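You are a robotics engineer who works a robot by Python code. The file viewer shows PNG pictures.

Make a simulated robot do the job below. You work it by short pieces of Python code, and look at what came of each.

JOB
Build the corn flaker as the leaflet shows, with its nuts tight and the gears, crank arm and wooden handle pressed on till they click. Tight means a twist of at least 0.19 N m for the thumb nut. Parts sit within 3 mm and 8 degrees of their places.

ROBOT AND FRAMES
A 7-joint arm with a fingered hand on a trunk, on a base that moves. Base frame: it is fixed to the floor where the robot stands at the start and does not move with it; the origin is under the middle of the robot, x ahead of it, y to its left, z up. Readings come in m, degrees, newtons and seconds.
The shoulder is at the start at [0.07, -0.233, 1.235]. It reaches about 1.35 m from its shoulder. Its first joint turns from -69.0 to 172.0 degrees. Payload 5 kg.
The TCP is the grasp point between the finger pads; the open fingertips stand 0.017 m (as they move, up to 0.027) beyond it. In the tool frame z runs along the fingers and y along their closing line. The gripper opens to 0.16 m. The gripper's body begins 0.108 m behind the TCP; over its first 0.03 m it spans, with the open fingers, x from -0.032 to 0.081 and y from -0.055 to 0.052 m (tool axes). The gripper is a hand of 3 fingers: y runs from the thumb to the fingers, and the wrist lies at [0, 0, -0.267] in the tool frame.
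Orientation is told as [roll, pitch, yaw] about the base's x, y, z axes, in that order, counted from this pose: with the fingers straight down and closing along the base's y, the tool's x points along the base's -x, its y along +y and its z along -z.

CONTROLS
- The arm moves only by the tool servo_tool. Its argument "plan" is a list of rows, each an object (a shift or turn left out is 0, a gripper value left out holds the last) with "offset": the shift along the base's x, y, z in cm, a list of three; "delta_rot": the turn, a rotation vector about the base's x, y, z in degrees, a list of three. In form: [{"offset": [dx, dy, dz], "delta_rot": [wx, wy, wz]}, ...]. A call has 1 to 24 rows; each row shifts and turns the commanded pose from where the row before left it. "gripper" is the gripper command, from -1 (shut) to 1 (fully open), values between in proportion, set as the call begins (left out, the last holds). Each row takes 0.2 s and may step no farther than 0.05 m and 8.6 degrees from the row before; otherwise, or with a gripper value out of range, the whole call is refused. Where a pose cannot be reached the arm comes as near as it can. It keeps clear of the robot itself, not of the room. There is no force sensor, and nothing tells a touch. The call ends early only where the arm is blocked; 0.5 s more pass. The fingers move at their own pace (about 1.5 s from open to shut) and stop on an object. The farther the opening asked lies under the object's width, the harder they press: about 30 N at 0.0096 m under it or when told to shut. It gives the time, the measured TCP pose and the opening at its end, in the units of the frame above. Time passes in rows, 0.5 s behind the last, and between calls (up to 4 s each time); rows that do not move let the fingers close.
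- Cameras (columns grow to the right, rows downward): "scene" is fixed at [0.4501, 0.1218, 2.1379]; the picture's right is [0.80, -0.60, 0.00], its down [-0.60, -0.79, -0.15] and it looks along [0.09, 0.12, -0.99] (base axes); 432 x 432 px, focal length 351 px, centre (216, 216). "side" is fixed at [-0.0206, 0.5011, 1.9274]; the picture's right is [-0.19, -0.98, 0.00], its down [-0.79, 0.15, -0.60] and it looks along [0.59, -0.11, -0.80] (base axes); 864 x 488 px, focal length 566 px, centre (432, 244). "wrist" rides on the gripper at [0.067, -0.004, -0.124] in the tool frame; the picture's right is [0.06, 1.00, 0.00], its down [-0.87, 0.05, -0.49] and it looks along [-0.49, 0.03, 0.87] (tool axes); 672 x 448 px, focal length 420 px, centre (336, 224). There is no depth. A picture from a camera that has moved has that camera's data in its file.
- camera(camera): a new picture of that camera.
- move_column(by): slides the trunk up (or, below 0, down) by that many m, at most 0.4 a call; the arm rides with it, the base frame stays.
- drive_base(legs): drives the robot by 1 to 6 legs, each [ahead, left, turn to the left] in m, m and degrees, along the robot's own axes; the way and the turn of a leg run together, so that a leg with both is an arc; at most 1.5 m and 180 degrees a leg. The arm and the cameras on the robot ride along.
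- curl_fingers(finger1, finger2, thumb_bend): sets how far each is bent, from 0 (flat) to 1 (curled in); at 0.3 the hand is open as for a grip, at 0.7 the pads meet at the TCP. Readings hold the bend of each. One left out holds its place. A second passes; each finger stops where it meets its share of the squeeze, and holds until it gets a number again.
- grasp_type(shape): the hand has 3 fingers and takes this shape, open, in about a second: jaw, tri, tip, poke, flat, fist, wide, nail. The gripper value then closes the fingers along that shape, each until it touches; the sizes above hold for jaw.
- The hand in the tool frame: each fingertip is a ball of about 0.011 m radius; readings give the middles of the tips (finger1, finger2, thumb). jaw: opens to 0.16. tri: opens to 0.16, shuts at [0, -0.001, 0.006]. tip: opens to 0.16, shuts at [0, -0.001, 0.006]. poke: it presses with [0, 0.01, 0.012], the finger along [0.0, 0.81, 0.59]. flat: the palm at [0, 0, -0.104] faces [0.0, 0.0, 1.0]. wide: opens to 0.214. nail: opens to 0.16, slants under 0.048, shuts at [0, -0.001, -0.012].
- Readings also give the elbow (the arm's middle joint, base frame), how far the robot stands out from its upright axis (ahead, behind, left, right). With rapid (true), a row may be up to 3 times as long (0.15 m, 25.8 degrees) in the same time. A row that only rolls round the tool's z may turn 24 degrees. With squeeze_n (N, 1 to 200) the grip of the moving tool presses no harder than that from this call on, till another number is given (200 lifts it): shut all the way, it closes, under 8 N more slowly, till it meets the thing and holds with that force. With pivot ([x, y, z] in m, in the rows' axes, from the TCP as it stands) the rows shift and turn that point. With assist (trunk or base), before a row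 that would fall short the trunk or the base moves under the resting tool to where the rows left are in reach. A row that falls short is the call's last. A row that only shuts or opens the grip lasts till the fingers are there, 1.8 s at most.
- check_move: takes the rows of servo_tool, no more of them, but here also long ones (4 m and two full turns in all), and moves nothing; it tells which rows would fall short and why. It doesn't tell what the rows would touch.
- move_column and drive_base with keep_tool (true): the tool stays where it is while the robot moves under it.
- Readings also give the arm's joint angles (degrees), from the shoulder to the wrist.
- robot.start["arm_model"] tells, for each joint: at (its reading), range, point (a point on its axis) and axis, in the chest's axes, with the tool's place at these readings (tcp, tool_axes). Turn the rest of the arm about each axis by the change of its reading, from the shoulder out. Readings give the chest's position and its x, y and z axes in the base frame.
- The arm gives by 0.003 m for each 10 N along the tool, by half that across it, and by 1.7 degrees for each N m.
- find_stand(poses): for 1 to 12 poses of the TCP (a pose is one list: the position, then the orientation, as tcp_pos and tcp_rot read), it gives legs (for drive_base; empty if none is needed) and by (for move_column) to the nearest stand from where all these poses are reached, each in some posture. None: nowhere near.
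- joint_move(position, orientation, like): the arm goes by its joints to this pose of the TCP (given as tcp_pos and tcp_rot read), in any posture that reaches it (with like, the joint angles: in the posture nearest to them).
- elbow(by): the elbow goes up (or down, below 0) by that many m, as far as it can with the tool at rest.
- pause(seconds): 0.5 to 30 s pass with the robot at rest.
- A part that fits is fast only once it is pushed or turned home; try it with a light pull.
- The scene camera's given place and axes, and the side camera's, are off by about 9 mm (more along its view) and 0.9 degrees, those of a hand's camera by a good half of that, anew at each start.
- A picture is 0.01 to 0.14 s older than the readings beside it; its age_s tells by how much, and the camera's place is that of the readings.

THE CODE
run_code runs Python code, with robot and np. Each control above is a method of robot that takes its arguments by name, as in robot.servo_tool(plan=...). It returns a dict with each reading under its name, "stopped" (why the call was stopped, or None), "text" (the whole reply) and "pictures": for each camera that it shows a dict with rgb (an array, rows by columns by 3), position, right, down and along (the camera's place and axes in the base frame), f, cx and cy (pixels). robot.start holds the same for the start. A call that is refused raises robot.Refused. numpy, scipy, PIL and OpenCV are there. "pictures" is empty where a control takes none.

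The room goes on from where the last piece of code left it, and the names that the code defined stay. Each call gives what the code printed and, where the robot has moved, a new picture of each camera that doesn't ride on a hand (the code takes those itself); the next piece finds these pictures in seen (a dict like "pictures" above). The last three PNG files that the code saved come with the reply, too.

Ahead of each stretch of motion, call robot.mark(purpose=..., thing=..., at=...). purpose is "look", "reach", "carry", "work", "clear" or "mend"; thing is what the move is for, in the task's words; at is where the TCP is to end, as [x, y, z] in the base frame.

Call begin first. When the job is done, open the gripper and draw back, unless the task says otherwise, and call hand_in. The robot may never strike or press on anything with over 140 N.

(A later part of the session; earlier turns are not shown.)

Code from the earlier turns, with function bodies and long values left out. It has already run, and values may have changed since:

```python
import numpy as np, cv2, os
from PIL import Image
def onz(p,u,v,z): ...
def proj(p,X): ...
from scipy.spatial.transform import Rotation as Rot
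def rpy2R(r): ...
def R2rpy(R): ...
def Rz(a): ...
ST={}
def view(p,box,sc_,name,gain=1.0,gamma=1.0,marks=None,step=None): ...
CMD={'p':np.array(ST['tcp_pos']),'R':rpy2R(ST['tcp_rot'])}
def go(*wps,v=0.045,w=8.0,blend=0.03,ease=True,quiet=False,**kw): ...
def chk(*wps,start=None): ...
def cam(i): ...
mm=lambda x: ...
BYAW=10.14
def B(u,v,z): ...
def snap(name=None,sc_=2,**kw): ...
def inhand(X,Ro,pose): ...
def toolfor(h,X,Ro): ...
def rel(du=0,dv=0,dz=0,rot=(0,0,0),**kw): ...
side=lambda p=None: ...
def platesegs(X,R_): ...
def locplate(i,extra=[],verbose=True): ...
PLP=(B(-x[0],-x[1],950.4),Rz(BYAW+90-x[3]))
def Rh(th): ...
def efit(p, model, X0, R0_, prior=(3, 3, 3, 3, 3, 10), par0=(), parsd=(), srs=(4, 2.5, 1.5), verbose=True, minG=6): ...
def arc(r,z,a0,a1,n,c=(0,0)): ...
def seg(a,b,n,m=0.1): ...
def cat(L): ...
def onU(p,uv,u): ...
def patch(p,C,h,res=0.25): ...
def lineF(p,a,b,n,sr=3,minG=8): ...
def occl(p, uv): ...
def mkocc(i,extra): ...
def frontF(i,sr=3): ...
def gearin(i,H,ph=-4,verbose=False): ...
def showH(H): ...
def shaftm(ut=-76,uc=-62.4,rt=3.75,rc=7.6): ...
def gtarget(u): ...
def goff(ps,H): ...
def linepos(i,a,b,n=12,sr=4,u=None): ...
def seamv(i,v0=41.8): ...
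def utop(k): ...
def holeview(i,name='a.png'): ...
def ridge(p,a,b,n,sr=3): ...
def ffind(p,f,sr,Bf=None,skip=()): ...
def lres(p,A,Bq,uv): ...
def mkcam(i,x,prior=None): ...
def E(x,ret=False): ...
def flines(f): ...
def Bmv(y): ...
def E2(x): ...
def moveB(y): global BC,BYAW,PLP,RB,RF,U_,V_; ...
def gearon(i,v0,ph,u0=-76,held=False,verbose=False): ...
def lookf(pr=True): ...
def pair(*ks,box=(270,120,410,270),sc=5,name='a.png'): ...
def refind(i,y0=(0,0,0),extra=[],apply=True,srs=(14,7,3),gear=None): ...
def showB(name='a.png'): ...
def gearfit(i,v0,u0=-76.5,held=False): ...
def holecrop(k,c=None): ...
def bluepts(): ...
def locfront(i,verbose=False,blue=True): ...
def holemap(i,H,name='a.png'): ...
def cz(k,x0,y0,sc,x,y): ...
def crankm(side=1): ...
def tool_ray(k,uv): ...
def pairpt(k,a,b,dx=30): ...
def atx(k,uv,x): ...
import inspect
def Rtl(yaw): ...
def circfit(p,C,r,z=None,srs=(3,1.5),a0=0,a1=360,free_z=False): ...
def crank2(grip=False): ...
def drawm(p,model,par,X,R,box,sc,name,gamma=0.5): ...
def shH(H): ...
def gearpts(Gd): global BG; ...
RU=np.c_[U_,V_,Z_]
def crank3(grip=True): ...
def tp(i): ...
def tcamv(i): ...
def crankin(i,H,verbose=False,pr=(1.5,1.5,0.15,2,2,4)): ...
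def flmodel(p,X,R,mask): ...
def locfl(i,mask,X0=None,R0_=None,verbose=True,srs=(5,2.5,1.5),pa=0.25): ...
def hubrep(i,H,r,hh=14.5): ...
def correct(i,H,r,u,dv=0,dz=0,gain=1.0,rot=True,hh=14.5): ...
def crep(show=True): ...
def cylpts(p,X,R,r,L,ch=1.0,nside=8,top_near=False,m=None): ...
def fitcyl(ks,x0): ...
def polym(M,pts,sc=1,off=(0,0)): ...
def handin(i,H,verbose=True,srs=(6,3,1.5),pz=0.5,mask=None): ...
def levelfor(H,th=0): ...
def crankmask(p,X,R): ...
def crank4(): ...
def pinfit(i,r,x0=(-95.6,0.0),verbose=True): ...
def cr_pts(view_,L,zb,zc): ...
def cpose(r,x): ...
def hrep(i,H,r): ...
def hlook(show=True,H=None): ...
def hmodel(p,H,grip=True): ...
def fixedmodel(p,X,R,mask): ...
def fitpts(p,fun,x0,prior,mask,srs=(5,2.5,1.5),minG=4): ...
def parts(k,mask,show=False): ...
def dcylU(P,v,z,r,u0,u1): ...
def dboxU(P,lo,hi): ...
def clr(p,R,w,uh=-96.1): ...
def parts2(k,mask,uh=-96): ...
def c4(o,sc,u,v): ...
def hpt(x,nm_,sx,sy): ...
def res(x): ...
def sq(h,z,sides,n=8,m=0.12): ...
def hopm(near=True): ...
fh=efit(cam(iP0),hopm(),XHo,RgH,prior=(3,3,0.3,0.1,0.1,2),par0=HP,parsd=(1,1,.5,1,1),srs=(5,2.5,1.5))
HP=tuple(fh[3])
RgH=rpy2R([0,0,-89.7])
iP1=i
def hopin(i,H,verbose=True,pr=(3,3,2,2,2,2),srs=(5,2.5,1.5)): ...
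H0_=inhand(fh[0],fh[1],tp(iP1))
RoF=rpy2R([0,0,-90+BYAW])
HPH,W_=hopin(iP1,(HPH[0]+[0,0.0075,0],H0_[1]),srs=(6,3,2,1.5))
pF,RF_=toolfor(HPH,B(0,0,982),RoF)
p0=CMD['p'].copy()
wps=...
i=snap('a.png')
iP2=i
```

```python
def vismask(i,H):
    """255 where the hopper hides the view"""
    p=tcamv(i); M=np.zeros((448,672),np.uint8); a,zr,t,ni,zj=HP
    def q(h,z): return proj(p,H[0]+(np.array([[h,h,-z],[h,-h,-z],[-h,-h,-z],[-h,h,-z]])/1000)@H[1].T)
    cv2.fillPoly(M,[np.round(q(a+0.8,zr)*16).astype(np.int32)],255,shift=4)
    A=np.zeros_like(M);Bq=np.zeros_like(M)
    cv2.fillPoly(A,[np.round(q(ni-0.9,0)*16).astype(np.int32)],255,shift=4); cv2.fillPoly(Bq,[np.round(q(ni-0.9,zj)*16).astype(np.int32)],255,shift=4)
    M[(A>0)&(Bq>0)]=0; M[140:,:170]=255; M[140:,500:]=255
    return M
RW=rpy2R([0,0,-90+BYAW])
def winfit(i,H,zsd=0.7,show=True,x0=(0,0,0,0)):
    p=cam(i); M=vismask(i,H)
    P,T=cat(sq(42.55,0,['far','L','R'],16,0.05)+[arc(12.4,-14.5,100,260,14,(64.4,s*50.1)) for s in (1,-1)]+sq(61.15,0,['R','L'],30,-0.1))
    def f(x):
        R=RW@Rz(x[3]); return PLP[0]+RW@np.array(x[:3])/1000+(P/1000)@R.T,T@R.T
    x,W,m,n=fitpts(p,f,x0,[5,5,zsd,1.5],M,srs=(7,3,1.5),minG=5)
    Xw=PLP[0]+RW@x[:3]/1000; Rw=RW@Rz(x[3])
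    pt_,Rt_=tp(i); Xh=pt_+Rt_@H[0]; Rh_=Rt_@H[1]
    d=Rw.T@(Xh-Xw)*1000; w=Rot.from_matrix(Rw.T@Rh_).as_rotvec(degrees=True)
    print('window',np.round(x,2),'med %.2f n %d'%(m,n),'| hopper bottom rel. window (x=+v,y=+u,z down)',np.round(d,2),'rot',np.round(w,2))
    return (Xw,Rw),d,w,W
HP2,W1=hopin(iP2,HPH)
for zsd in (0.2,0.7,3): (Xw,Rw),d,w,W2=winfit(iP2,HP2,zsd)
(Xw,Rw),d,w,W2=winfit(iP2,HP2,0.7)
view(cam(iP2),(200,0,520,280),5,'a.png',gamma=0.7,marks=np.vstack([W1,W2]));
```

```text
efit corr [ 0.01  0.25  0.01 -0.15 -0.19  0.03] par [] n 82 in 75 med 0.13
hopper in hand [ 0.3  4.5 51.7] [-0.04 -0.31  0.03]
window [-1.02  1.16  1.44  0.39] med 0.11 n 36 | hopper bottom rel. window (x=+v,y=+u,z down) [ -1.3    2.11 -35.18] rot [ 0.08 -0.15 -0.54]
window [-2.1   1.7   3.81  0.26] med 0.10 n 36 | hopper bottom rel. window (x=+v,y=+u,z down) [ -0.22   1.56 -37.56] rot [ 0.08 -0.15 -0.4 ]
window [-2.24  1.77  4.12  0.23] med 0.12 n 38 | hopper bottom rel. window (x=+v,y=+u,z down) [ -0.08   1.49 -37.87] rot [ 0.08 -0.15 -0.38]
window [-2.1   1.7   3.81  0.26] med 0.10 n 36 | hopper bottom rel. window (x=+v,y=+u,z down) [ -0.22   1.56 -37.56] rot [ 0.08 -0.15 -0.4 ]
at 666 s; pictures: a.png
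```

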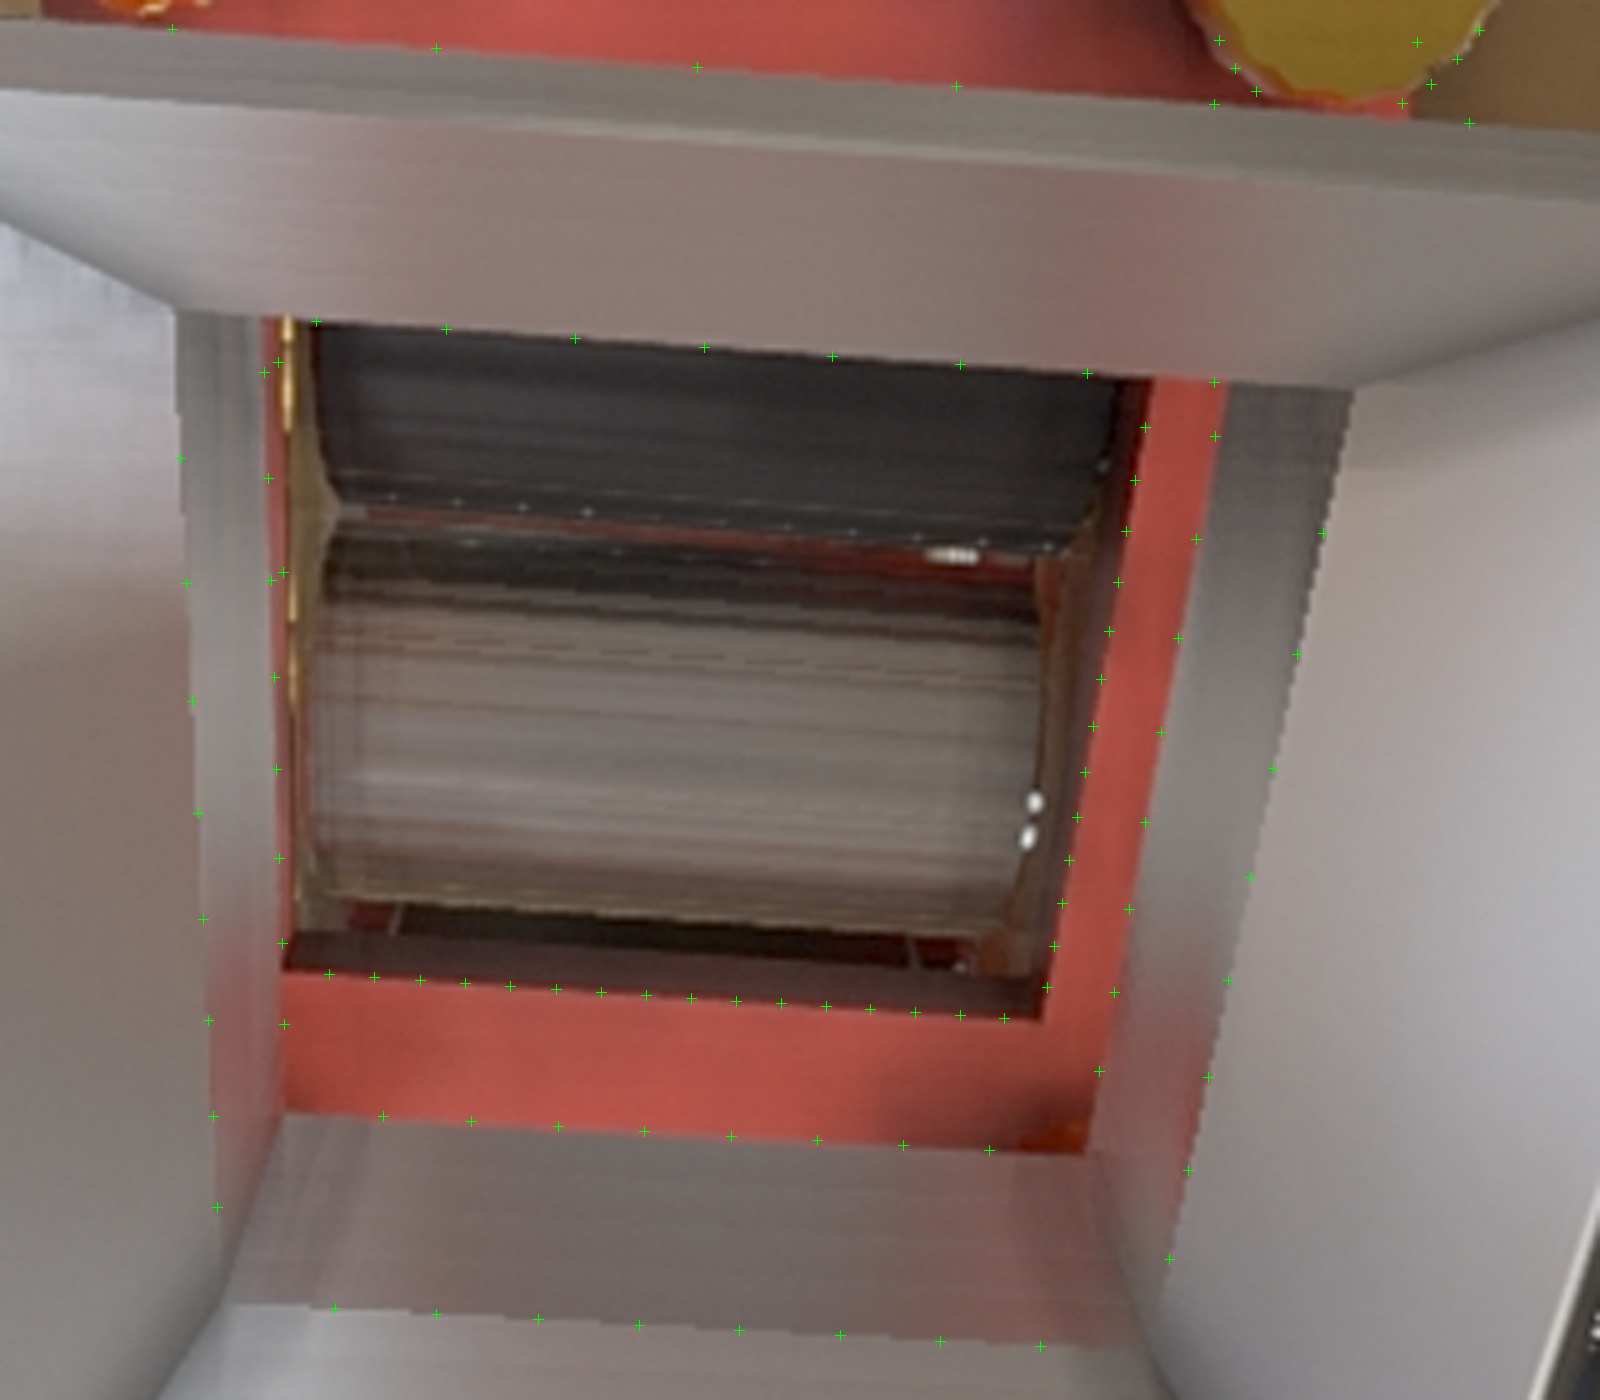

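```python
def winfit(i,H,zsd=0.7,sides=('far','R'),x0=(0,0,0,0),pr=True):
    p=cam(i); M=vismask(i,H)
    P,T=cat(sq(42.55,0,list(sides),16,0.05)+[arc(12.4,-14.5,100,260,14,(64.4,s*50.1)) for s in (1,)]+[seg(np.array([45,s*61.15,0.]),np.array([78,s*61.15,0.]),16) for s in (1,-1)])
    def f(x):
        R=RW@Rz(x[3]); return PLP[0]+RW@np.array(x[:3])/1000+(P/1000)@R.T,T@R.T
    x,W,m,n=fitpts(p,f,x0,[5,5,zsd,1.5],M,srs=(6,3,1.5),minG=5)
    Xw=PLP[0]+RW@x[:3]/1000; Rw=RW@Rz(x[3])
    pt_,Rt_=tp(i); Xh=pt_+Rt_@H[0]; Rh_=Rt_@H[1]
    d=Rw.T@(Xh-Xw)*1000; w=Rot.from_matrix(Rw.T@Rh_).as_rotvec(degrees=True)
    if pr: print('window',np.round(x,2),'med %.2f n %d'%(m,n),'| hopper bottom rel. window (x=+v,y=+u,z down)',np.round(d,2),'rot',np.round(w,2))
    return (Xw,Rw),d,w,W
for zsd in (0.05,0.3,3): (Xw,Rw),d,w,W2=winfit(iP2,HP2,zsd)
(Xw,Rw),d,w,W2=winfit(iP2,HP2,0.3)
Image.fromarray(np.vstack([view(cam(iP2),(200,0,520,40),5,None,gamma=0.7,marks=W2),view(cam(iP2),(200,50,520,240),5,None,gamma=0.7,marks=W2)])).save('a.png')
```

```text
window [-0.27  0.93 -0.    0.58] med 0.15 n 37 | hopper bottom rel. window (x=+v,y=+u,z down) [ -2.03   2.34 -33.74] rot [ 0.08 -0.15 -0.72]
window [-1.07  1.22  1.59  0.44] med 0.10 n 37 | hopper bottom rel. window (x=+v,y=+u,z down) [ -1.24   2.05 -35.33] rot [ 0.08 -0.15 -0.59]
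window [-1.88  1.59  3.32  0.32] med 0.08 n 36 | hopper bottom rel. window (x=+v,y=+u,z down) [ -0.44   1.67 -37.06] rot [ 0.08 -0.15 -0.46]
window [-1.07  1.22  1.59  0.44] med 0.10 n 37 | hopper bottom rel. window (x=+v,y=+u,z down) [ -1.24   2.05 -35.33] rot [ 0.08 -0.15 -0.59]
at 666 s; pictures: a.png
```

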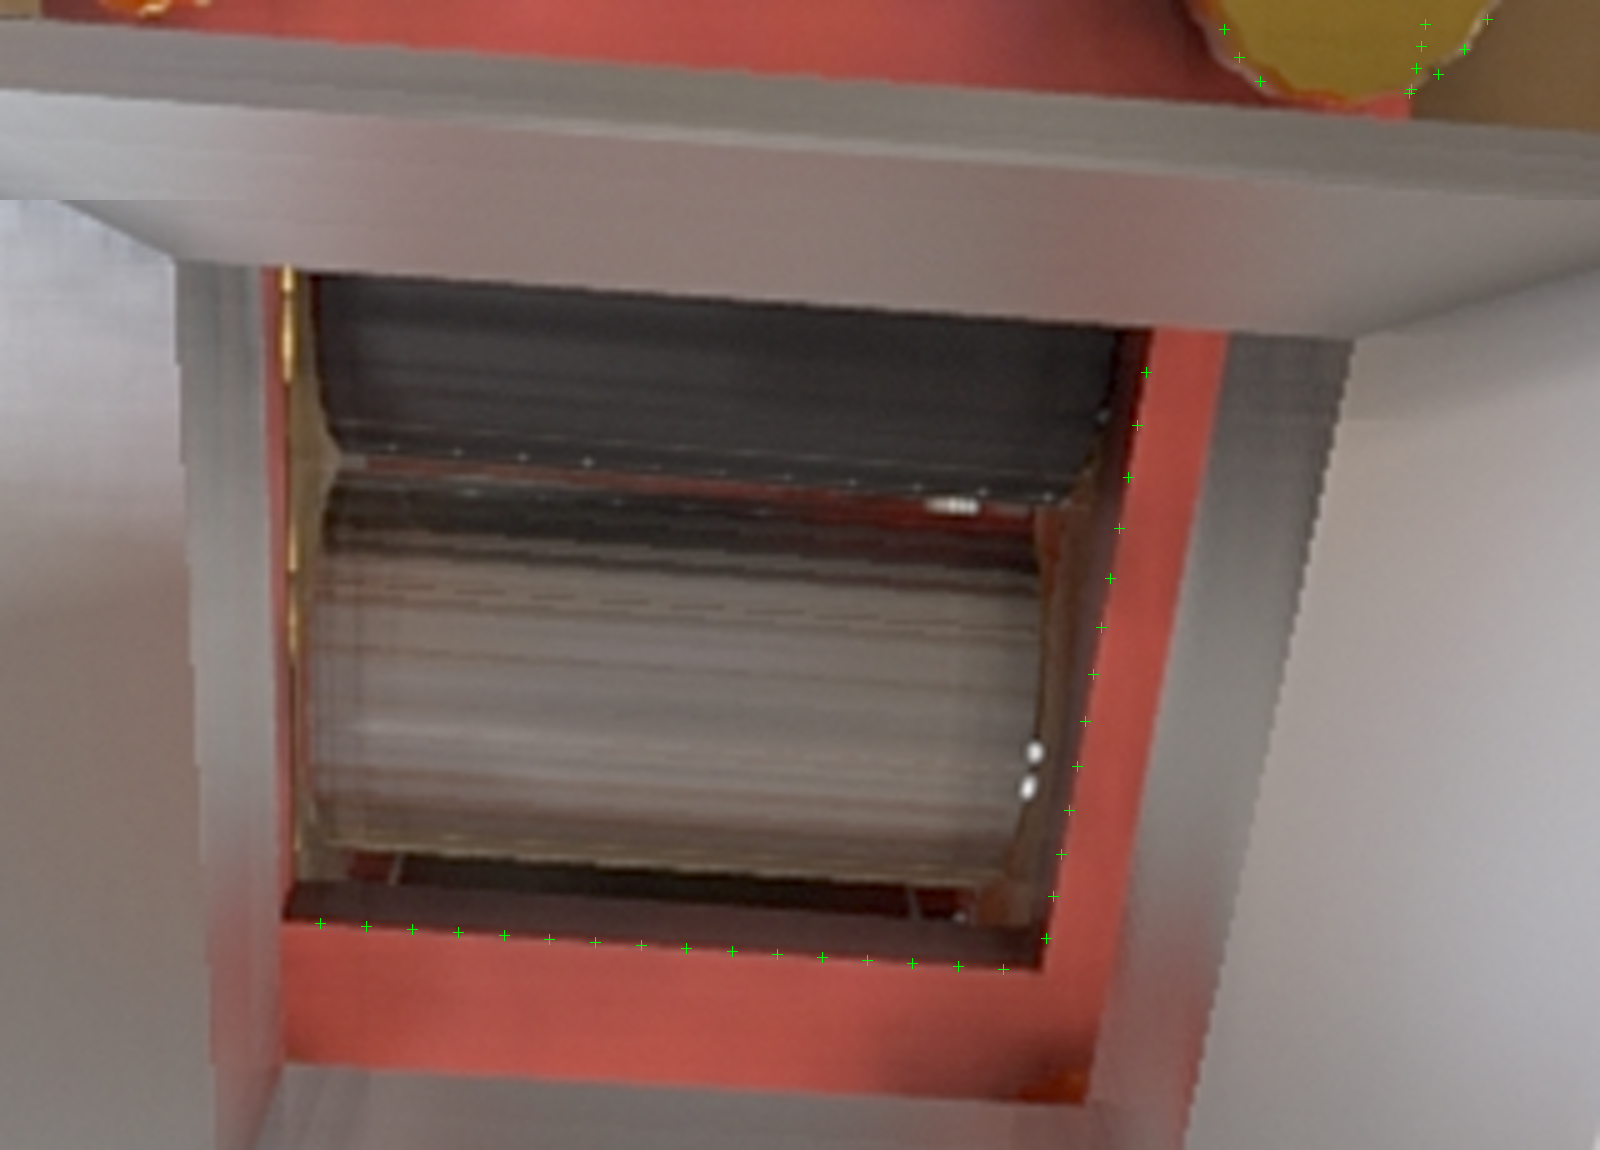

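```python
p=cam(iP2); im=p['rgb'].astype(float)
def redge(row,c0,c1):
    g=im[row,c0:c1,0]-im[row,c0:c1,1]; d=np.abs(np.diff(g)); k=d.argmax(); w_=d[k-1:k+2]; return c0+k+0.5+(w_[2]-w_[0])/w_.sum()
Ls=[(redge(r_,203,214),r_) for r_ in (0,1,2)]; Rs_=[(redge(r_,477,488),r_) for r_ in (20,21,22)]
print(Ls,Rs_)
for z in (950.4,948.4,946.4):
    l=np.mean([RW.T@(onz(p,u,v,z/1000)-PLP[0])*1000 for u,v in Ls],0); r_=np.mean([RW.T@(onz(p,u,v,z/1000)-PLP[0])*1000 for u,v in Rs_],0)
    print(z,np.round(l,2),np.round(r_,2),'width',round(r_[1]-l[1],2),'mid',round((r_[1]+l[1])/2,2))
```

```text
[(np.float64(207.58333333333334), 0), (np.float64(208.35714285714286), 1), (np.float64(207.65384615384616), 2)] [(np.float64(481.53846153846155), 20), (np.float64(481.5), 21), (np.float64(481.46153846153845), 22)]
950.4 [ 50.62 -60.45  -0.  ] [50.86 62.2  -0.  ] width 122.65 mid 0.88
948.4 [ 50.54 -60.98   2.  ] [50.78 62.83  2.  ] width 123.82 mid 0.92
946.4 [ 50.46 -61.52   4.  ] [50.7  63.46  4.  ] width 124.98 mid 0.97
at 666 s; pictures: none, as the robot has not moved
```

```python
(Xw,Rw),d,w,W2=winfit(iP2,HP2,0.05)
def hopgo(i,H,Xw,Rw,h,gain=1.0,rot=True):
    pt_,Rt_=tp(i)
    pn,Rn=toolfor(H,Xw+[0,0,h/1000],Rw)
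    dR=Rn@Rt_.T if rot else np.eye(3)
    if not rot: pn=Xw+[0,0,h/1000]-Rt_@H[0]
    dp=pn-pt_; dp[:2]*=gain
    return CMD['p']+dp,dR@CMD['R']
pc_,Rc_=hopgo(iP2,HP2,Xw,Rw,12.0)
go((pc_+[0,0,0.008],Rc_),(pc_,Rc_),v=0.008,w=1,blend=0.003)
i=snap(); iP3=i
HP3,W1=hopin(i,HP2)
(Xw3,Rw3),d,w,W2=winfit(i,HP3,0.05,sides=('far',),x0=(-0.2,0.9,0,0.58))
view(cam(i),(200,0,520,280),5,'a.png',gamma=0.7,marks=np.vstack([W2]));
```

```text
window [-0.27  0.93 -0.    0.58] med 0.15 n 37 | hopper bottom rel. window (x=+v,y=+u,z down) [ -2.03   2.34 -33.74] rot [ 0.08 -0.15 -0.72]
t 667.4 tcp [0.7741 0.5106 1.0127] [-0.1, 0.2, -81.4] err mm [ 1.1 -0.7  0.8] deg [-0.12  0.28  0.36] w 0.099 q [90.9, 2.5, -110.1, 80.3, -70.2, 4.1, 159.8]
snap 323 pose [ 774.2  510.8 1013.3] [ -0.11   0.21 -81.38] vs cmd [ 1.3 -0.5  1.4] [-0.11  0.29  0.38]
efit corr [-0.01 -0.   -0.01  0.05 -0.01 -0.01] par [] n 84 in 79 med 0.13
hopper in hand [ 0.3  4.5 51.6] [ 0.01 -0.32  0.03]
window [ 1.07  0.43 -0.    0.31] med 0.10 n 21 | hopper bottom rel. window (x=+v,y=+u,z down) [ -0.41  -1.03 -11.23] rot [ 0.12 -0.11  0.05]
at 667 s; pictures: scene, side, a.png
```

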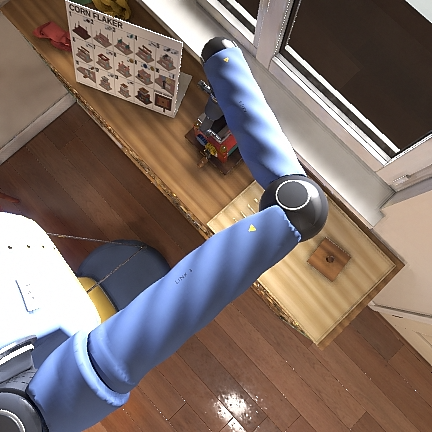

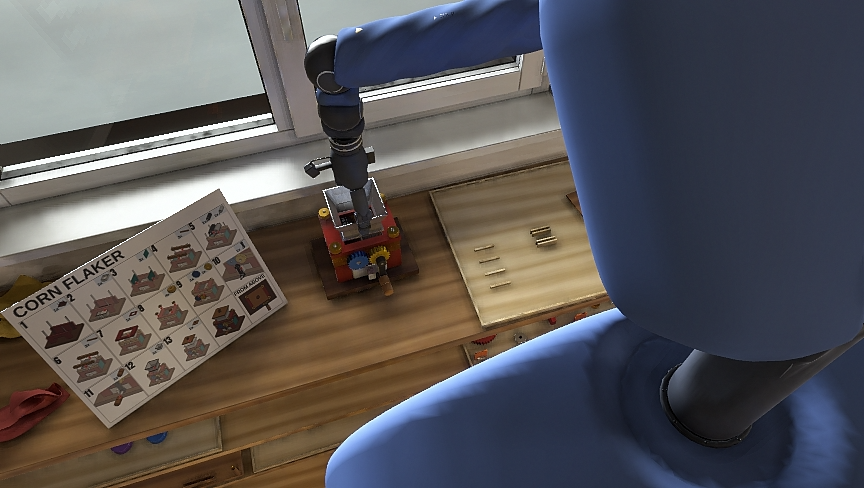

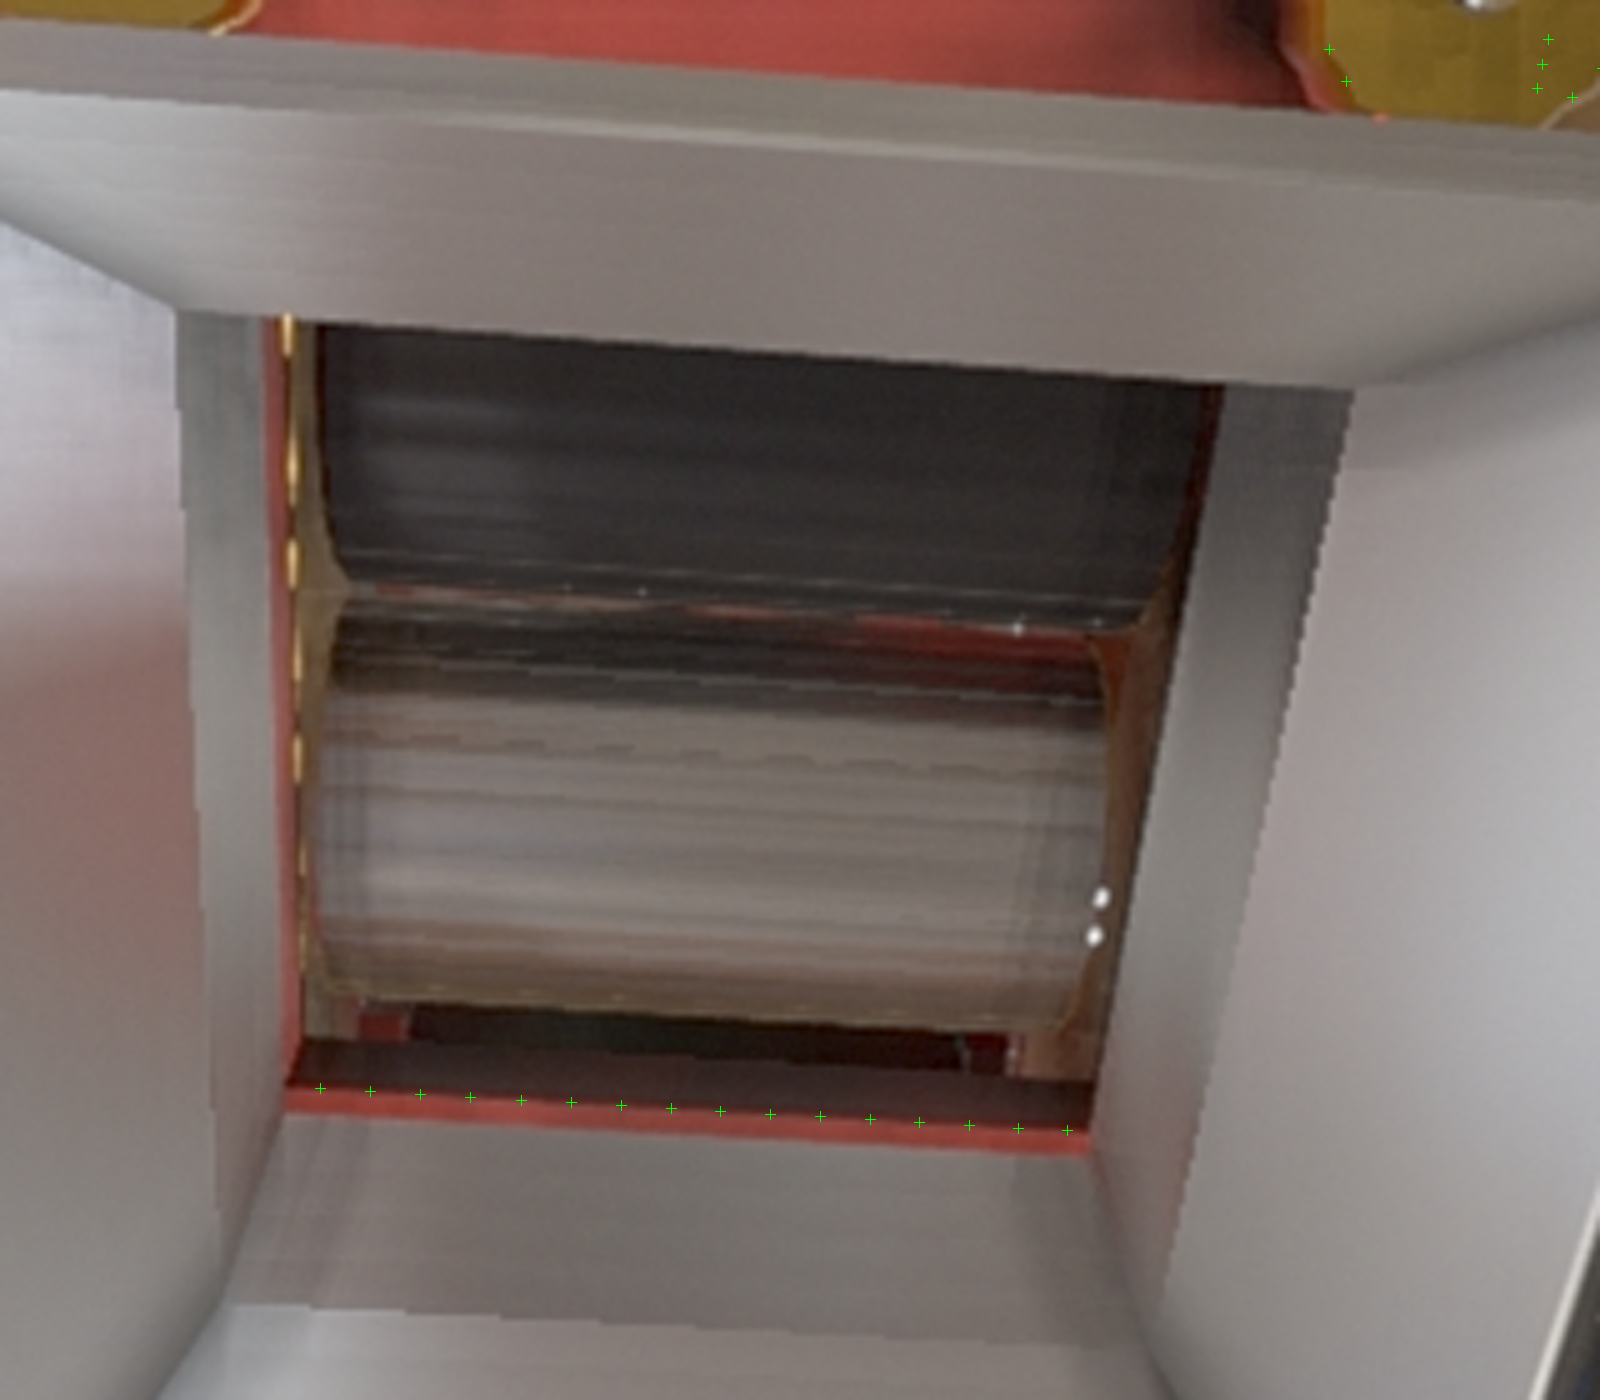

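```python
Image.fromarray(np.hstack([view(cam(iP2),(245,170,285,210),16,None,gamma=0.5),view(cam(iP3),(245,190,285,230),16,None,gamma=0.5)])).save('a.png')
def rel_h(i,H,u,v,z):
    pt_,Rt_=tp(i); Xh=pt_+Rt_@H[0]; return Rw.T@(Xh-onz(cam(i),u,v,z))*1000
a=rel_h(iP2,HP2,200+297/5-0.5,931/5-0.5,0.9386); b=rel_h(iP3,HP3,200+305/5-0.5,1040/5-0.5,0.9386); print(a,b,'-> hopper offset now',np.array([-2.03,2.34,0])+b-a)
P,T=cat(sq(42.55,-11.8,['L','R','far'],16,0.05))
for k,H_ in ((iP2,HP2),(iP3,HP3)):
    def f(x):
        R=RW@Rz(x[2]); return PLP[0]+RW@np.array([x[0],x[1],0])/1000+(P/1000)@R.T,T@R.T
    x,W,m,n=fitpts(cam(k),f,[0.3,0.8,0.45],[3,3,1],vismask(k,H_),srs=(3,2,1.5),minG=4)
    pt_,Rt_=tp(k); print(k,np.round(x,2),m,n,Rw.T@(pt_+Rt_@H_[0]-PLP[0]-RW@np.array([x[0],x[1],0])/1000)*1000)
view(cam(iP3),(240,50,460,240),7,'b.png',gamma=0.55,marks=W);
```

```text
[ 40.8505  44.7878 -45.5449] [ 42.7188  40.7141 -23.0264] -> hopper offset now [-0.1617 -1.7337 22.5184]
322 [-0.24  0.59  0.15] 0.22247584645899676 41 [ -2.0563   2.6882 -33.7449]
323 [0.91 0.95 0.21] 0.24332391680577892 32 [ -0.2577  -1.5516 -11.2264]
at 667 s; pictures: a.png, b.png
```

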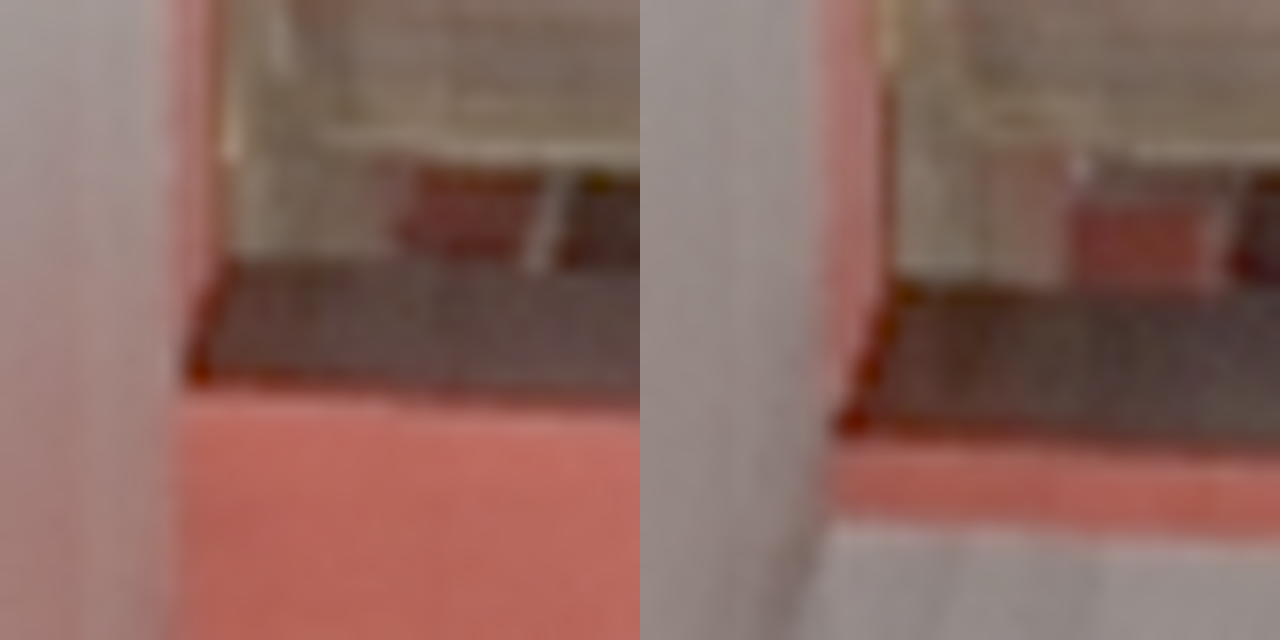

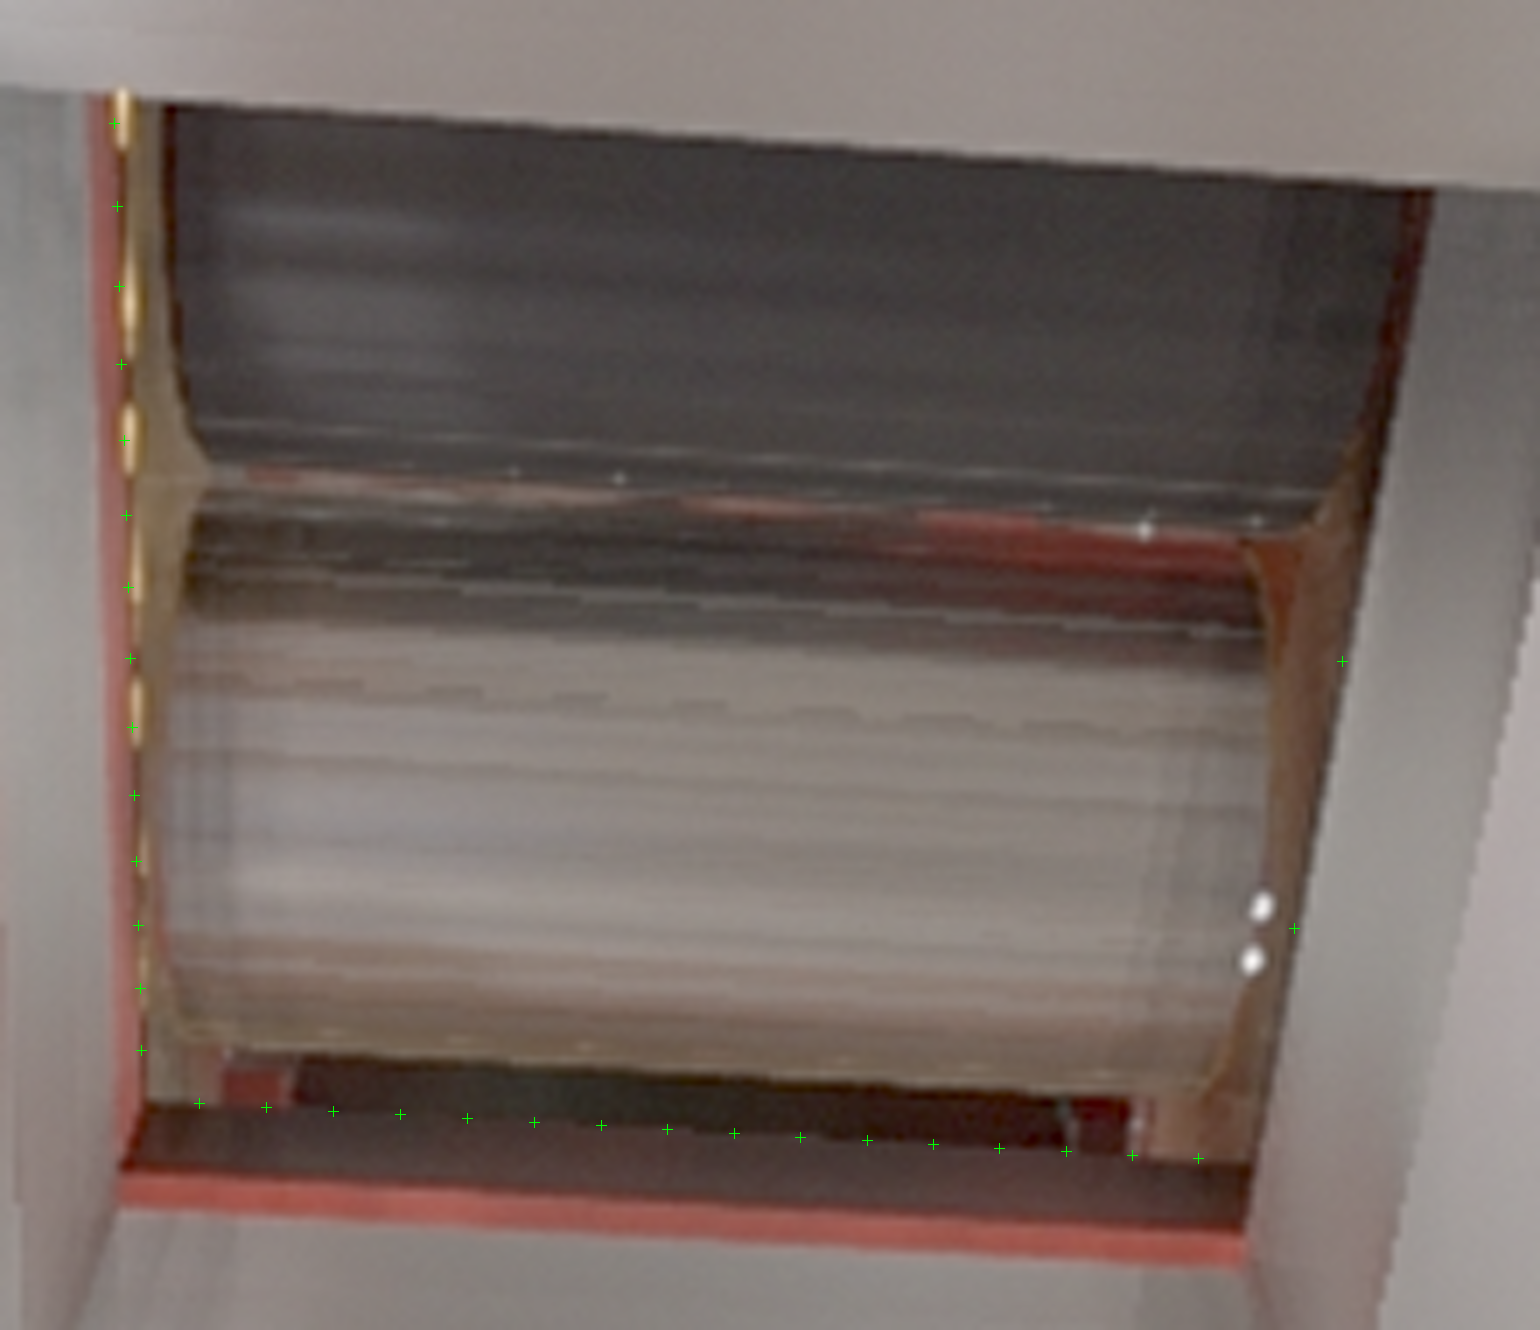

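```python
go((CMD['p']+RU@np.array([1.3,0.25,-3])/1000,CMD['R']),(CMD['p']+RU@np.array([1.3,0.25,-8])/1000,CMD['R']),v=0.004,blend=0.001)
def hoplook(name='b.png'):
    i=snap(); H,W1=hopin(i,HP3,verbose=False)
    P,T=cat(sq(42.55,-11.8,['L','far'],16,0.05))
    def f(x):
        R=RW@Rz(x[2]); return PLP[0]+RW@np.array([x[0],x[1],0])/1000+(P/1000)@R.T,T@R.T
    M=vismask(i,(H[0],H[1]))
    x,W,m,n=fitpts(cam(i),f,[0.6,0.8,0.2],[3,3,0.3],M,srs=(4,2,1.5),minG=4)
    pt_,Rt_=tp(i); print('in hand',mm(H[0]),np.round(Rot.from_matrix(H[1]).as_rotvec(degrees=True),2),'win',np.round(x,2),n,'rel',np.round(Rw.T@(pt_+Rt_@H[0]-PLP[0]-RW@np.array([x[0],x[1],0])/1000)*1000,2))
    view(cam(i),(240,50,460,240),6,name,gamma=0.55,marks=W)
    return i,H
iP4,HP4=hoplook()
```

```text
t 668.4 tcp [0.7752 0.511  1.0039] [-0.1, 0.2, -81.9] err mm [ 1.  -0.8  0. ] deg [-0.12  0.28 -0.14] w 0.099 q [90.3, 2.3, -110.2, 79.4, -70.0, 3.8, 159.7]
snap 324 pose [ 775.3  511.7 1004.6] [ -0.14   0.23 -81.82] vs cmd [ 1.1 -0.1  0.7] [-0.1   0.32 -0.07]
in hand [ 0.3  4.5 51.6] [ 0.05 -0.29  0.02] win [1.16 0.8  0.27] 16 rel [ 0.24 -0.25 -2.58]
at 668 s; pictures: scene, side, b.png
```

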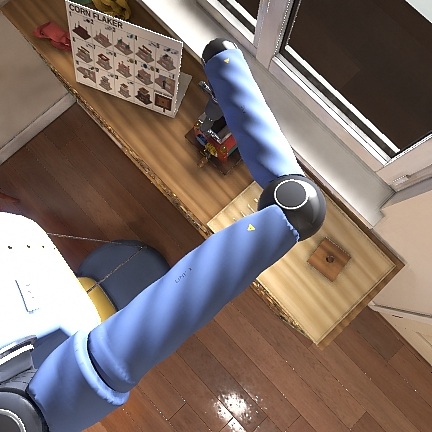

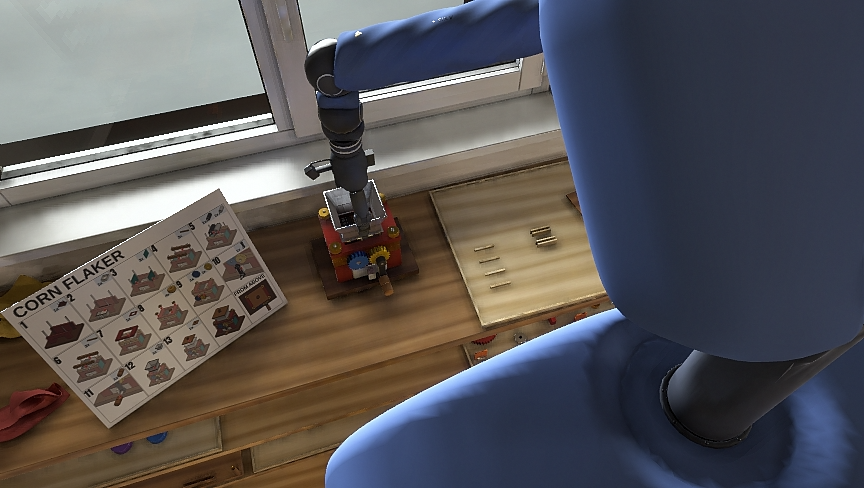

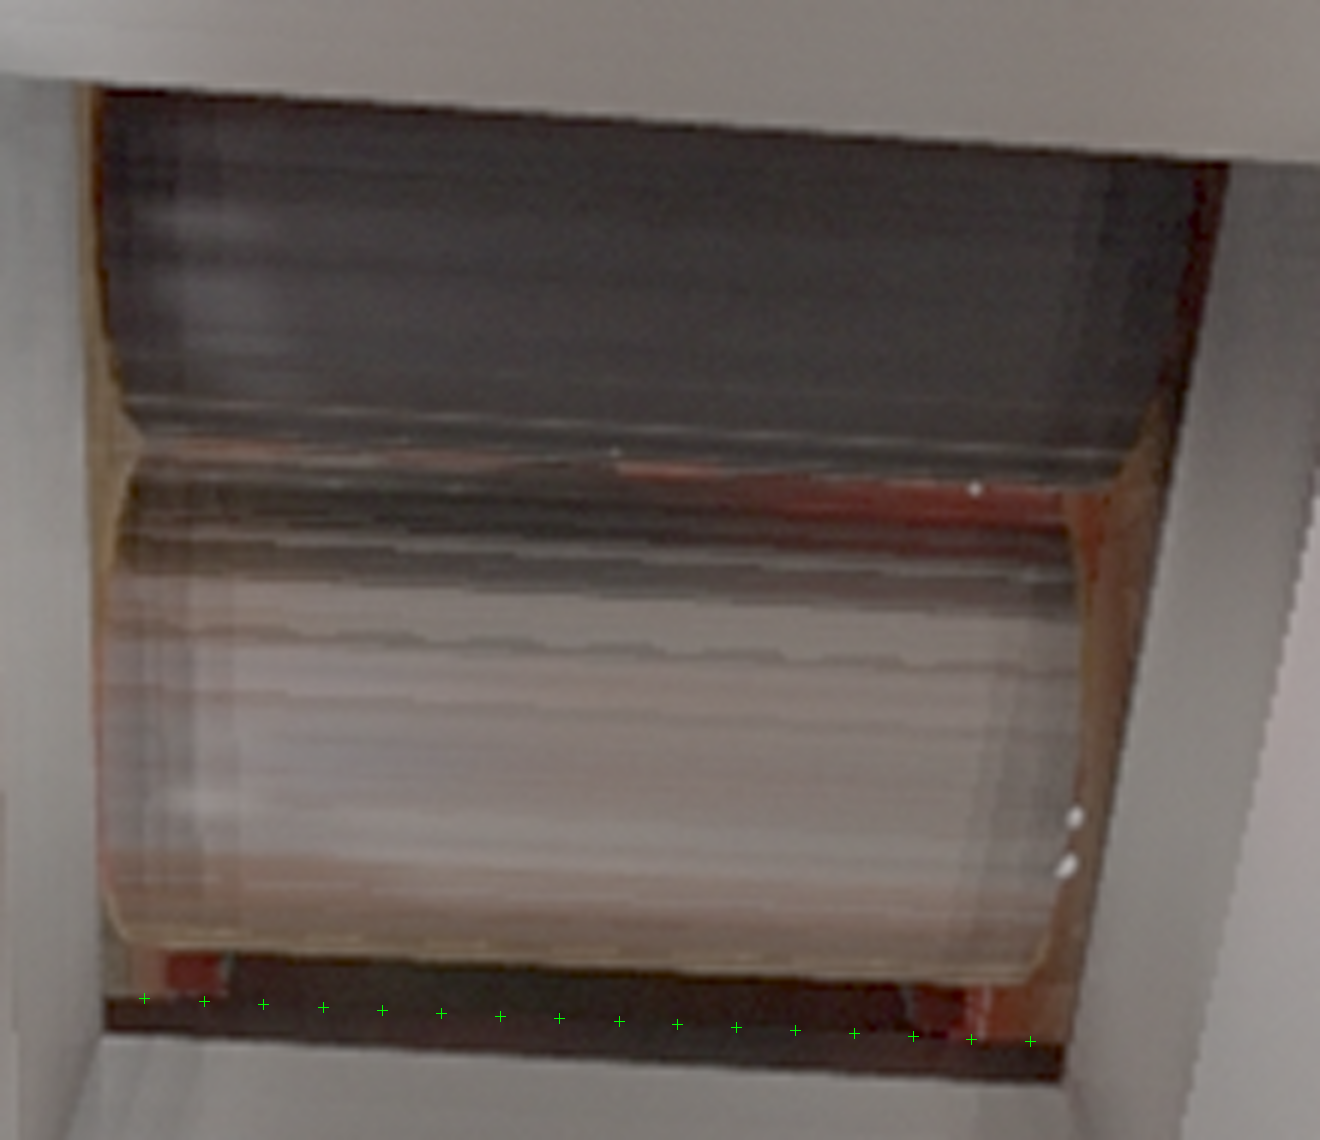

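```python
L0=tp(iP4)[0][2]-CMD['p'][2]
rel(dz=-6.6,dv=-0.1,v=0.003)
iP5,HP5=hoplook(); print('lag',(tp(iP5)[0][2]-CMD['p'][2]-L0)*1000)
```

```text
t 669.7 tcp [0.7749 0.512  0.9979] [-0.2, 0.2, -81.7] err mm [0.7 0.3 0.6] deg [-0.13  0.38  0.06] w 0.0885 q [89.8, 2.2, -110.4, 79.1, -69.7, 3.6, 159.5]
snap 325 pose [776.  511.7 998.7] [ -0.18   0.18 -81.8 ] vs cmd [1.8 0.  1.4] [-0.15  0.36 -0.04]
Traceback (most recent call last):
  File "code365", line 4, in <module>
    iP5,HP5=hoplook(); print('lag',(tp(iP5)[0][2]-CMD['p'][2]-L0)*1000)
            ~~~~~~~^^
  File "code364", line 9, in hoplook
    x,W,m,n=fitpts(cam(i),f,[0.6,0.8,0.2],[3,3,0.3],M,srs=(4,2,1.5),minG=4)
            ~~~~~~^^^^^^^^^^^^^^^^^^^^^^^^^^^^^^^^^^^^^^^^^^^^^^^^^^^^^^^^^
  File "code334", line 21, in fitpts
    s_=least_squares(res,x,loss='soft_l1',f_scale=0.5); x=s_.x
  File "code334", line 20, in res
    uv=proj(p,fun(y)[0][ok]); return np.r_[((uv[f[0]]-f[1])*f[2]).sum(1),(y-np.array(x0))/np.array(prior)*0.4]
                                             ~~~~~~~~^~~~~
ValueError: operands could not be broadcast together with shapes (0,2) (0,)
at 670 s; pictures: scene, side
```

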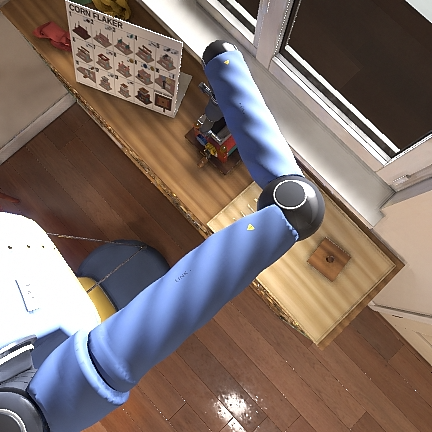

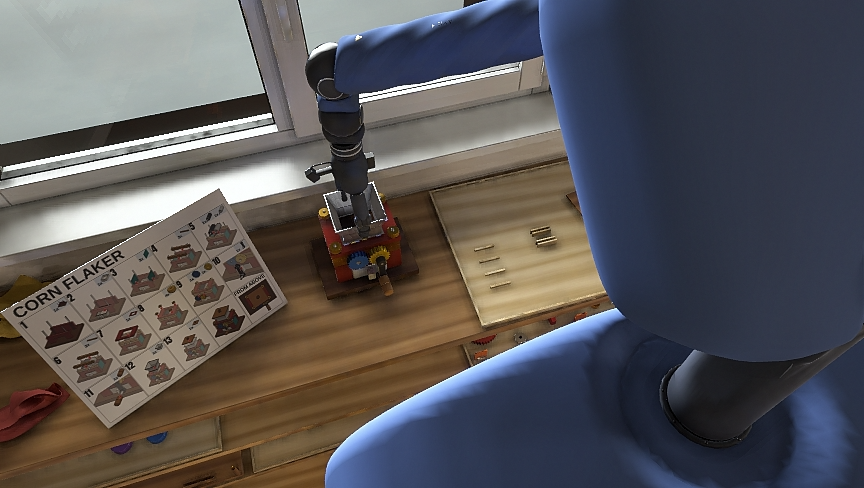

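```python
print(ST['fingertips'],ST['grip_width'])
view(cam(325),(0,0,672,448),2,'a.png',gamma=0.7)
view(side(seen['side']),(305,165,415,275),10,'b.png',gamma=0.7);
```

```text
[[0.0155, 0.0568, 0.0068], [-0.0154, 0.0574, 0.008], [-0.0003, -0.0527, 0.0045]] 0.0885
at 670 s; pictures: a.png, b.png
```

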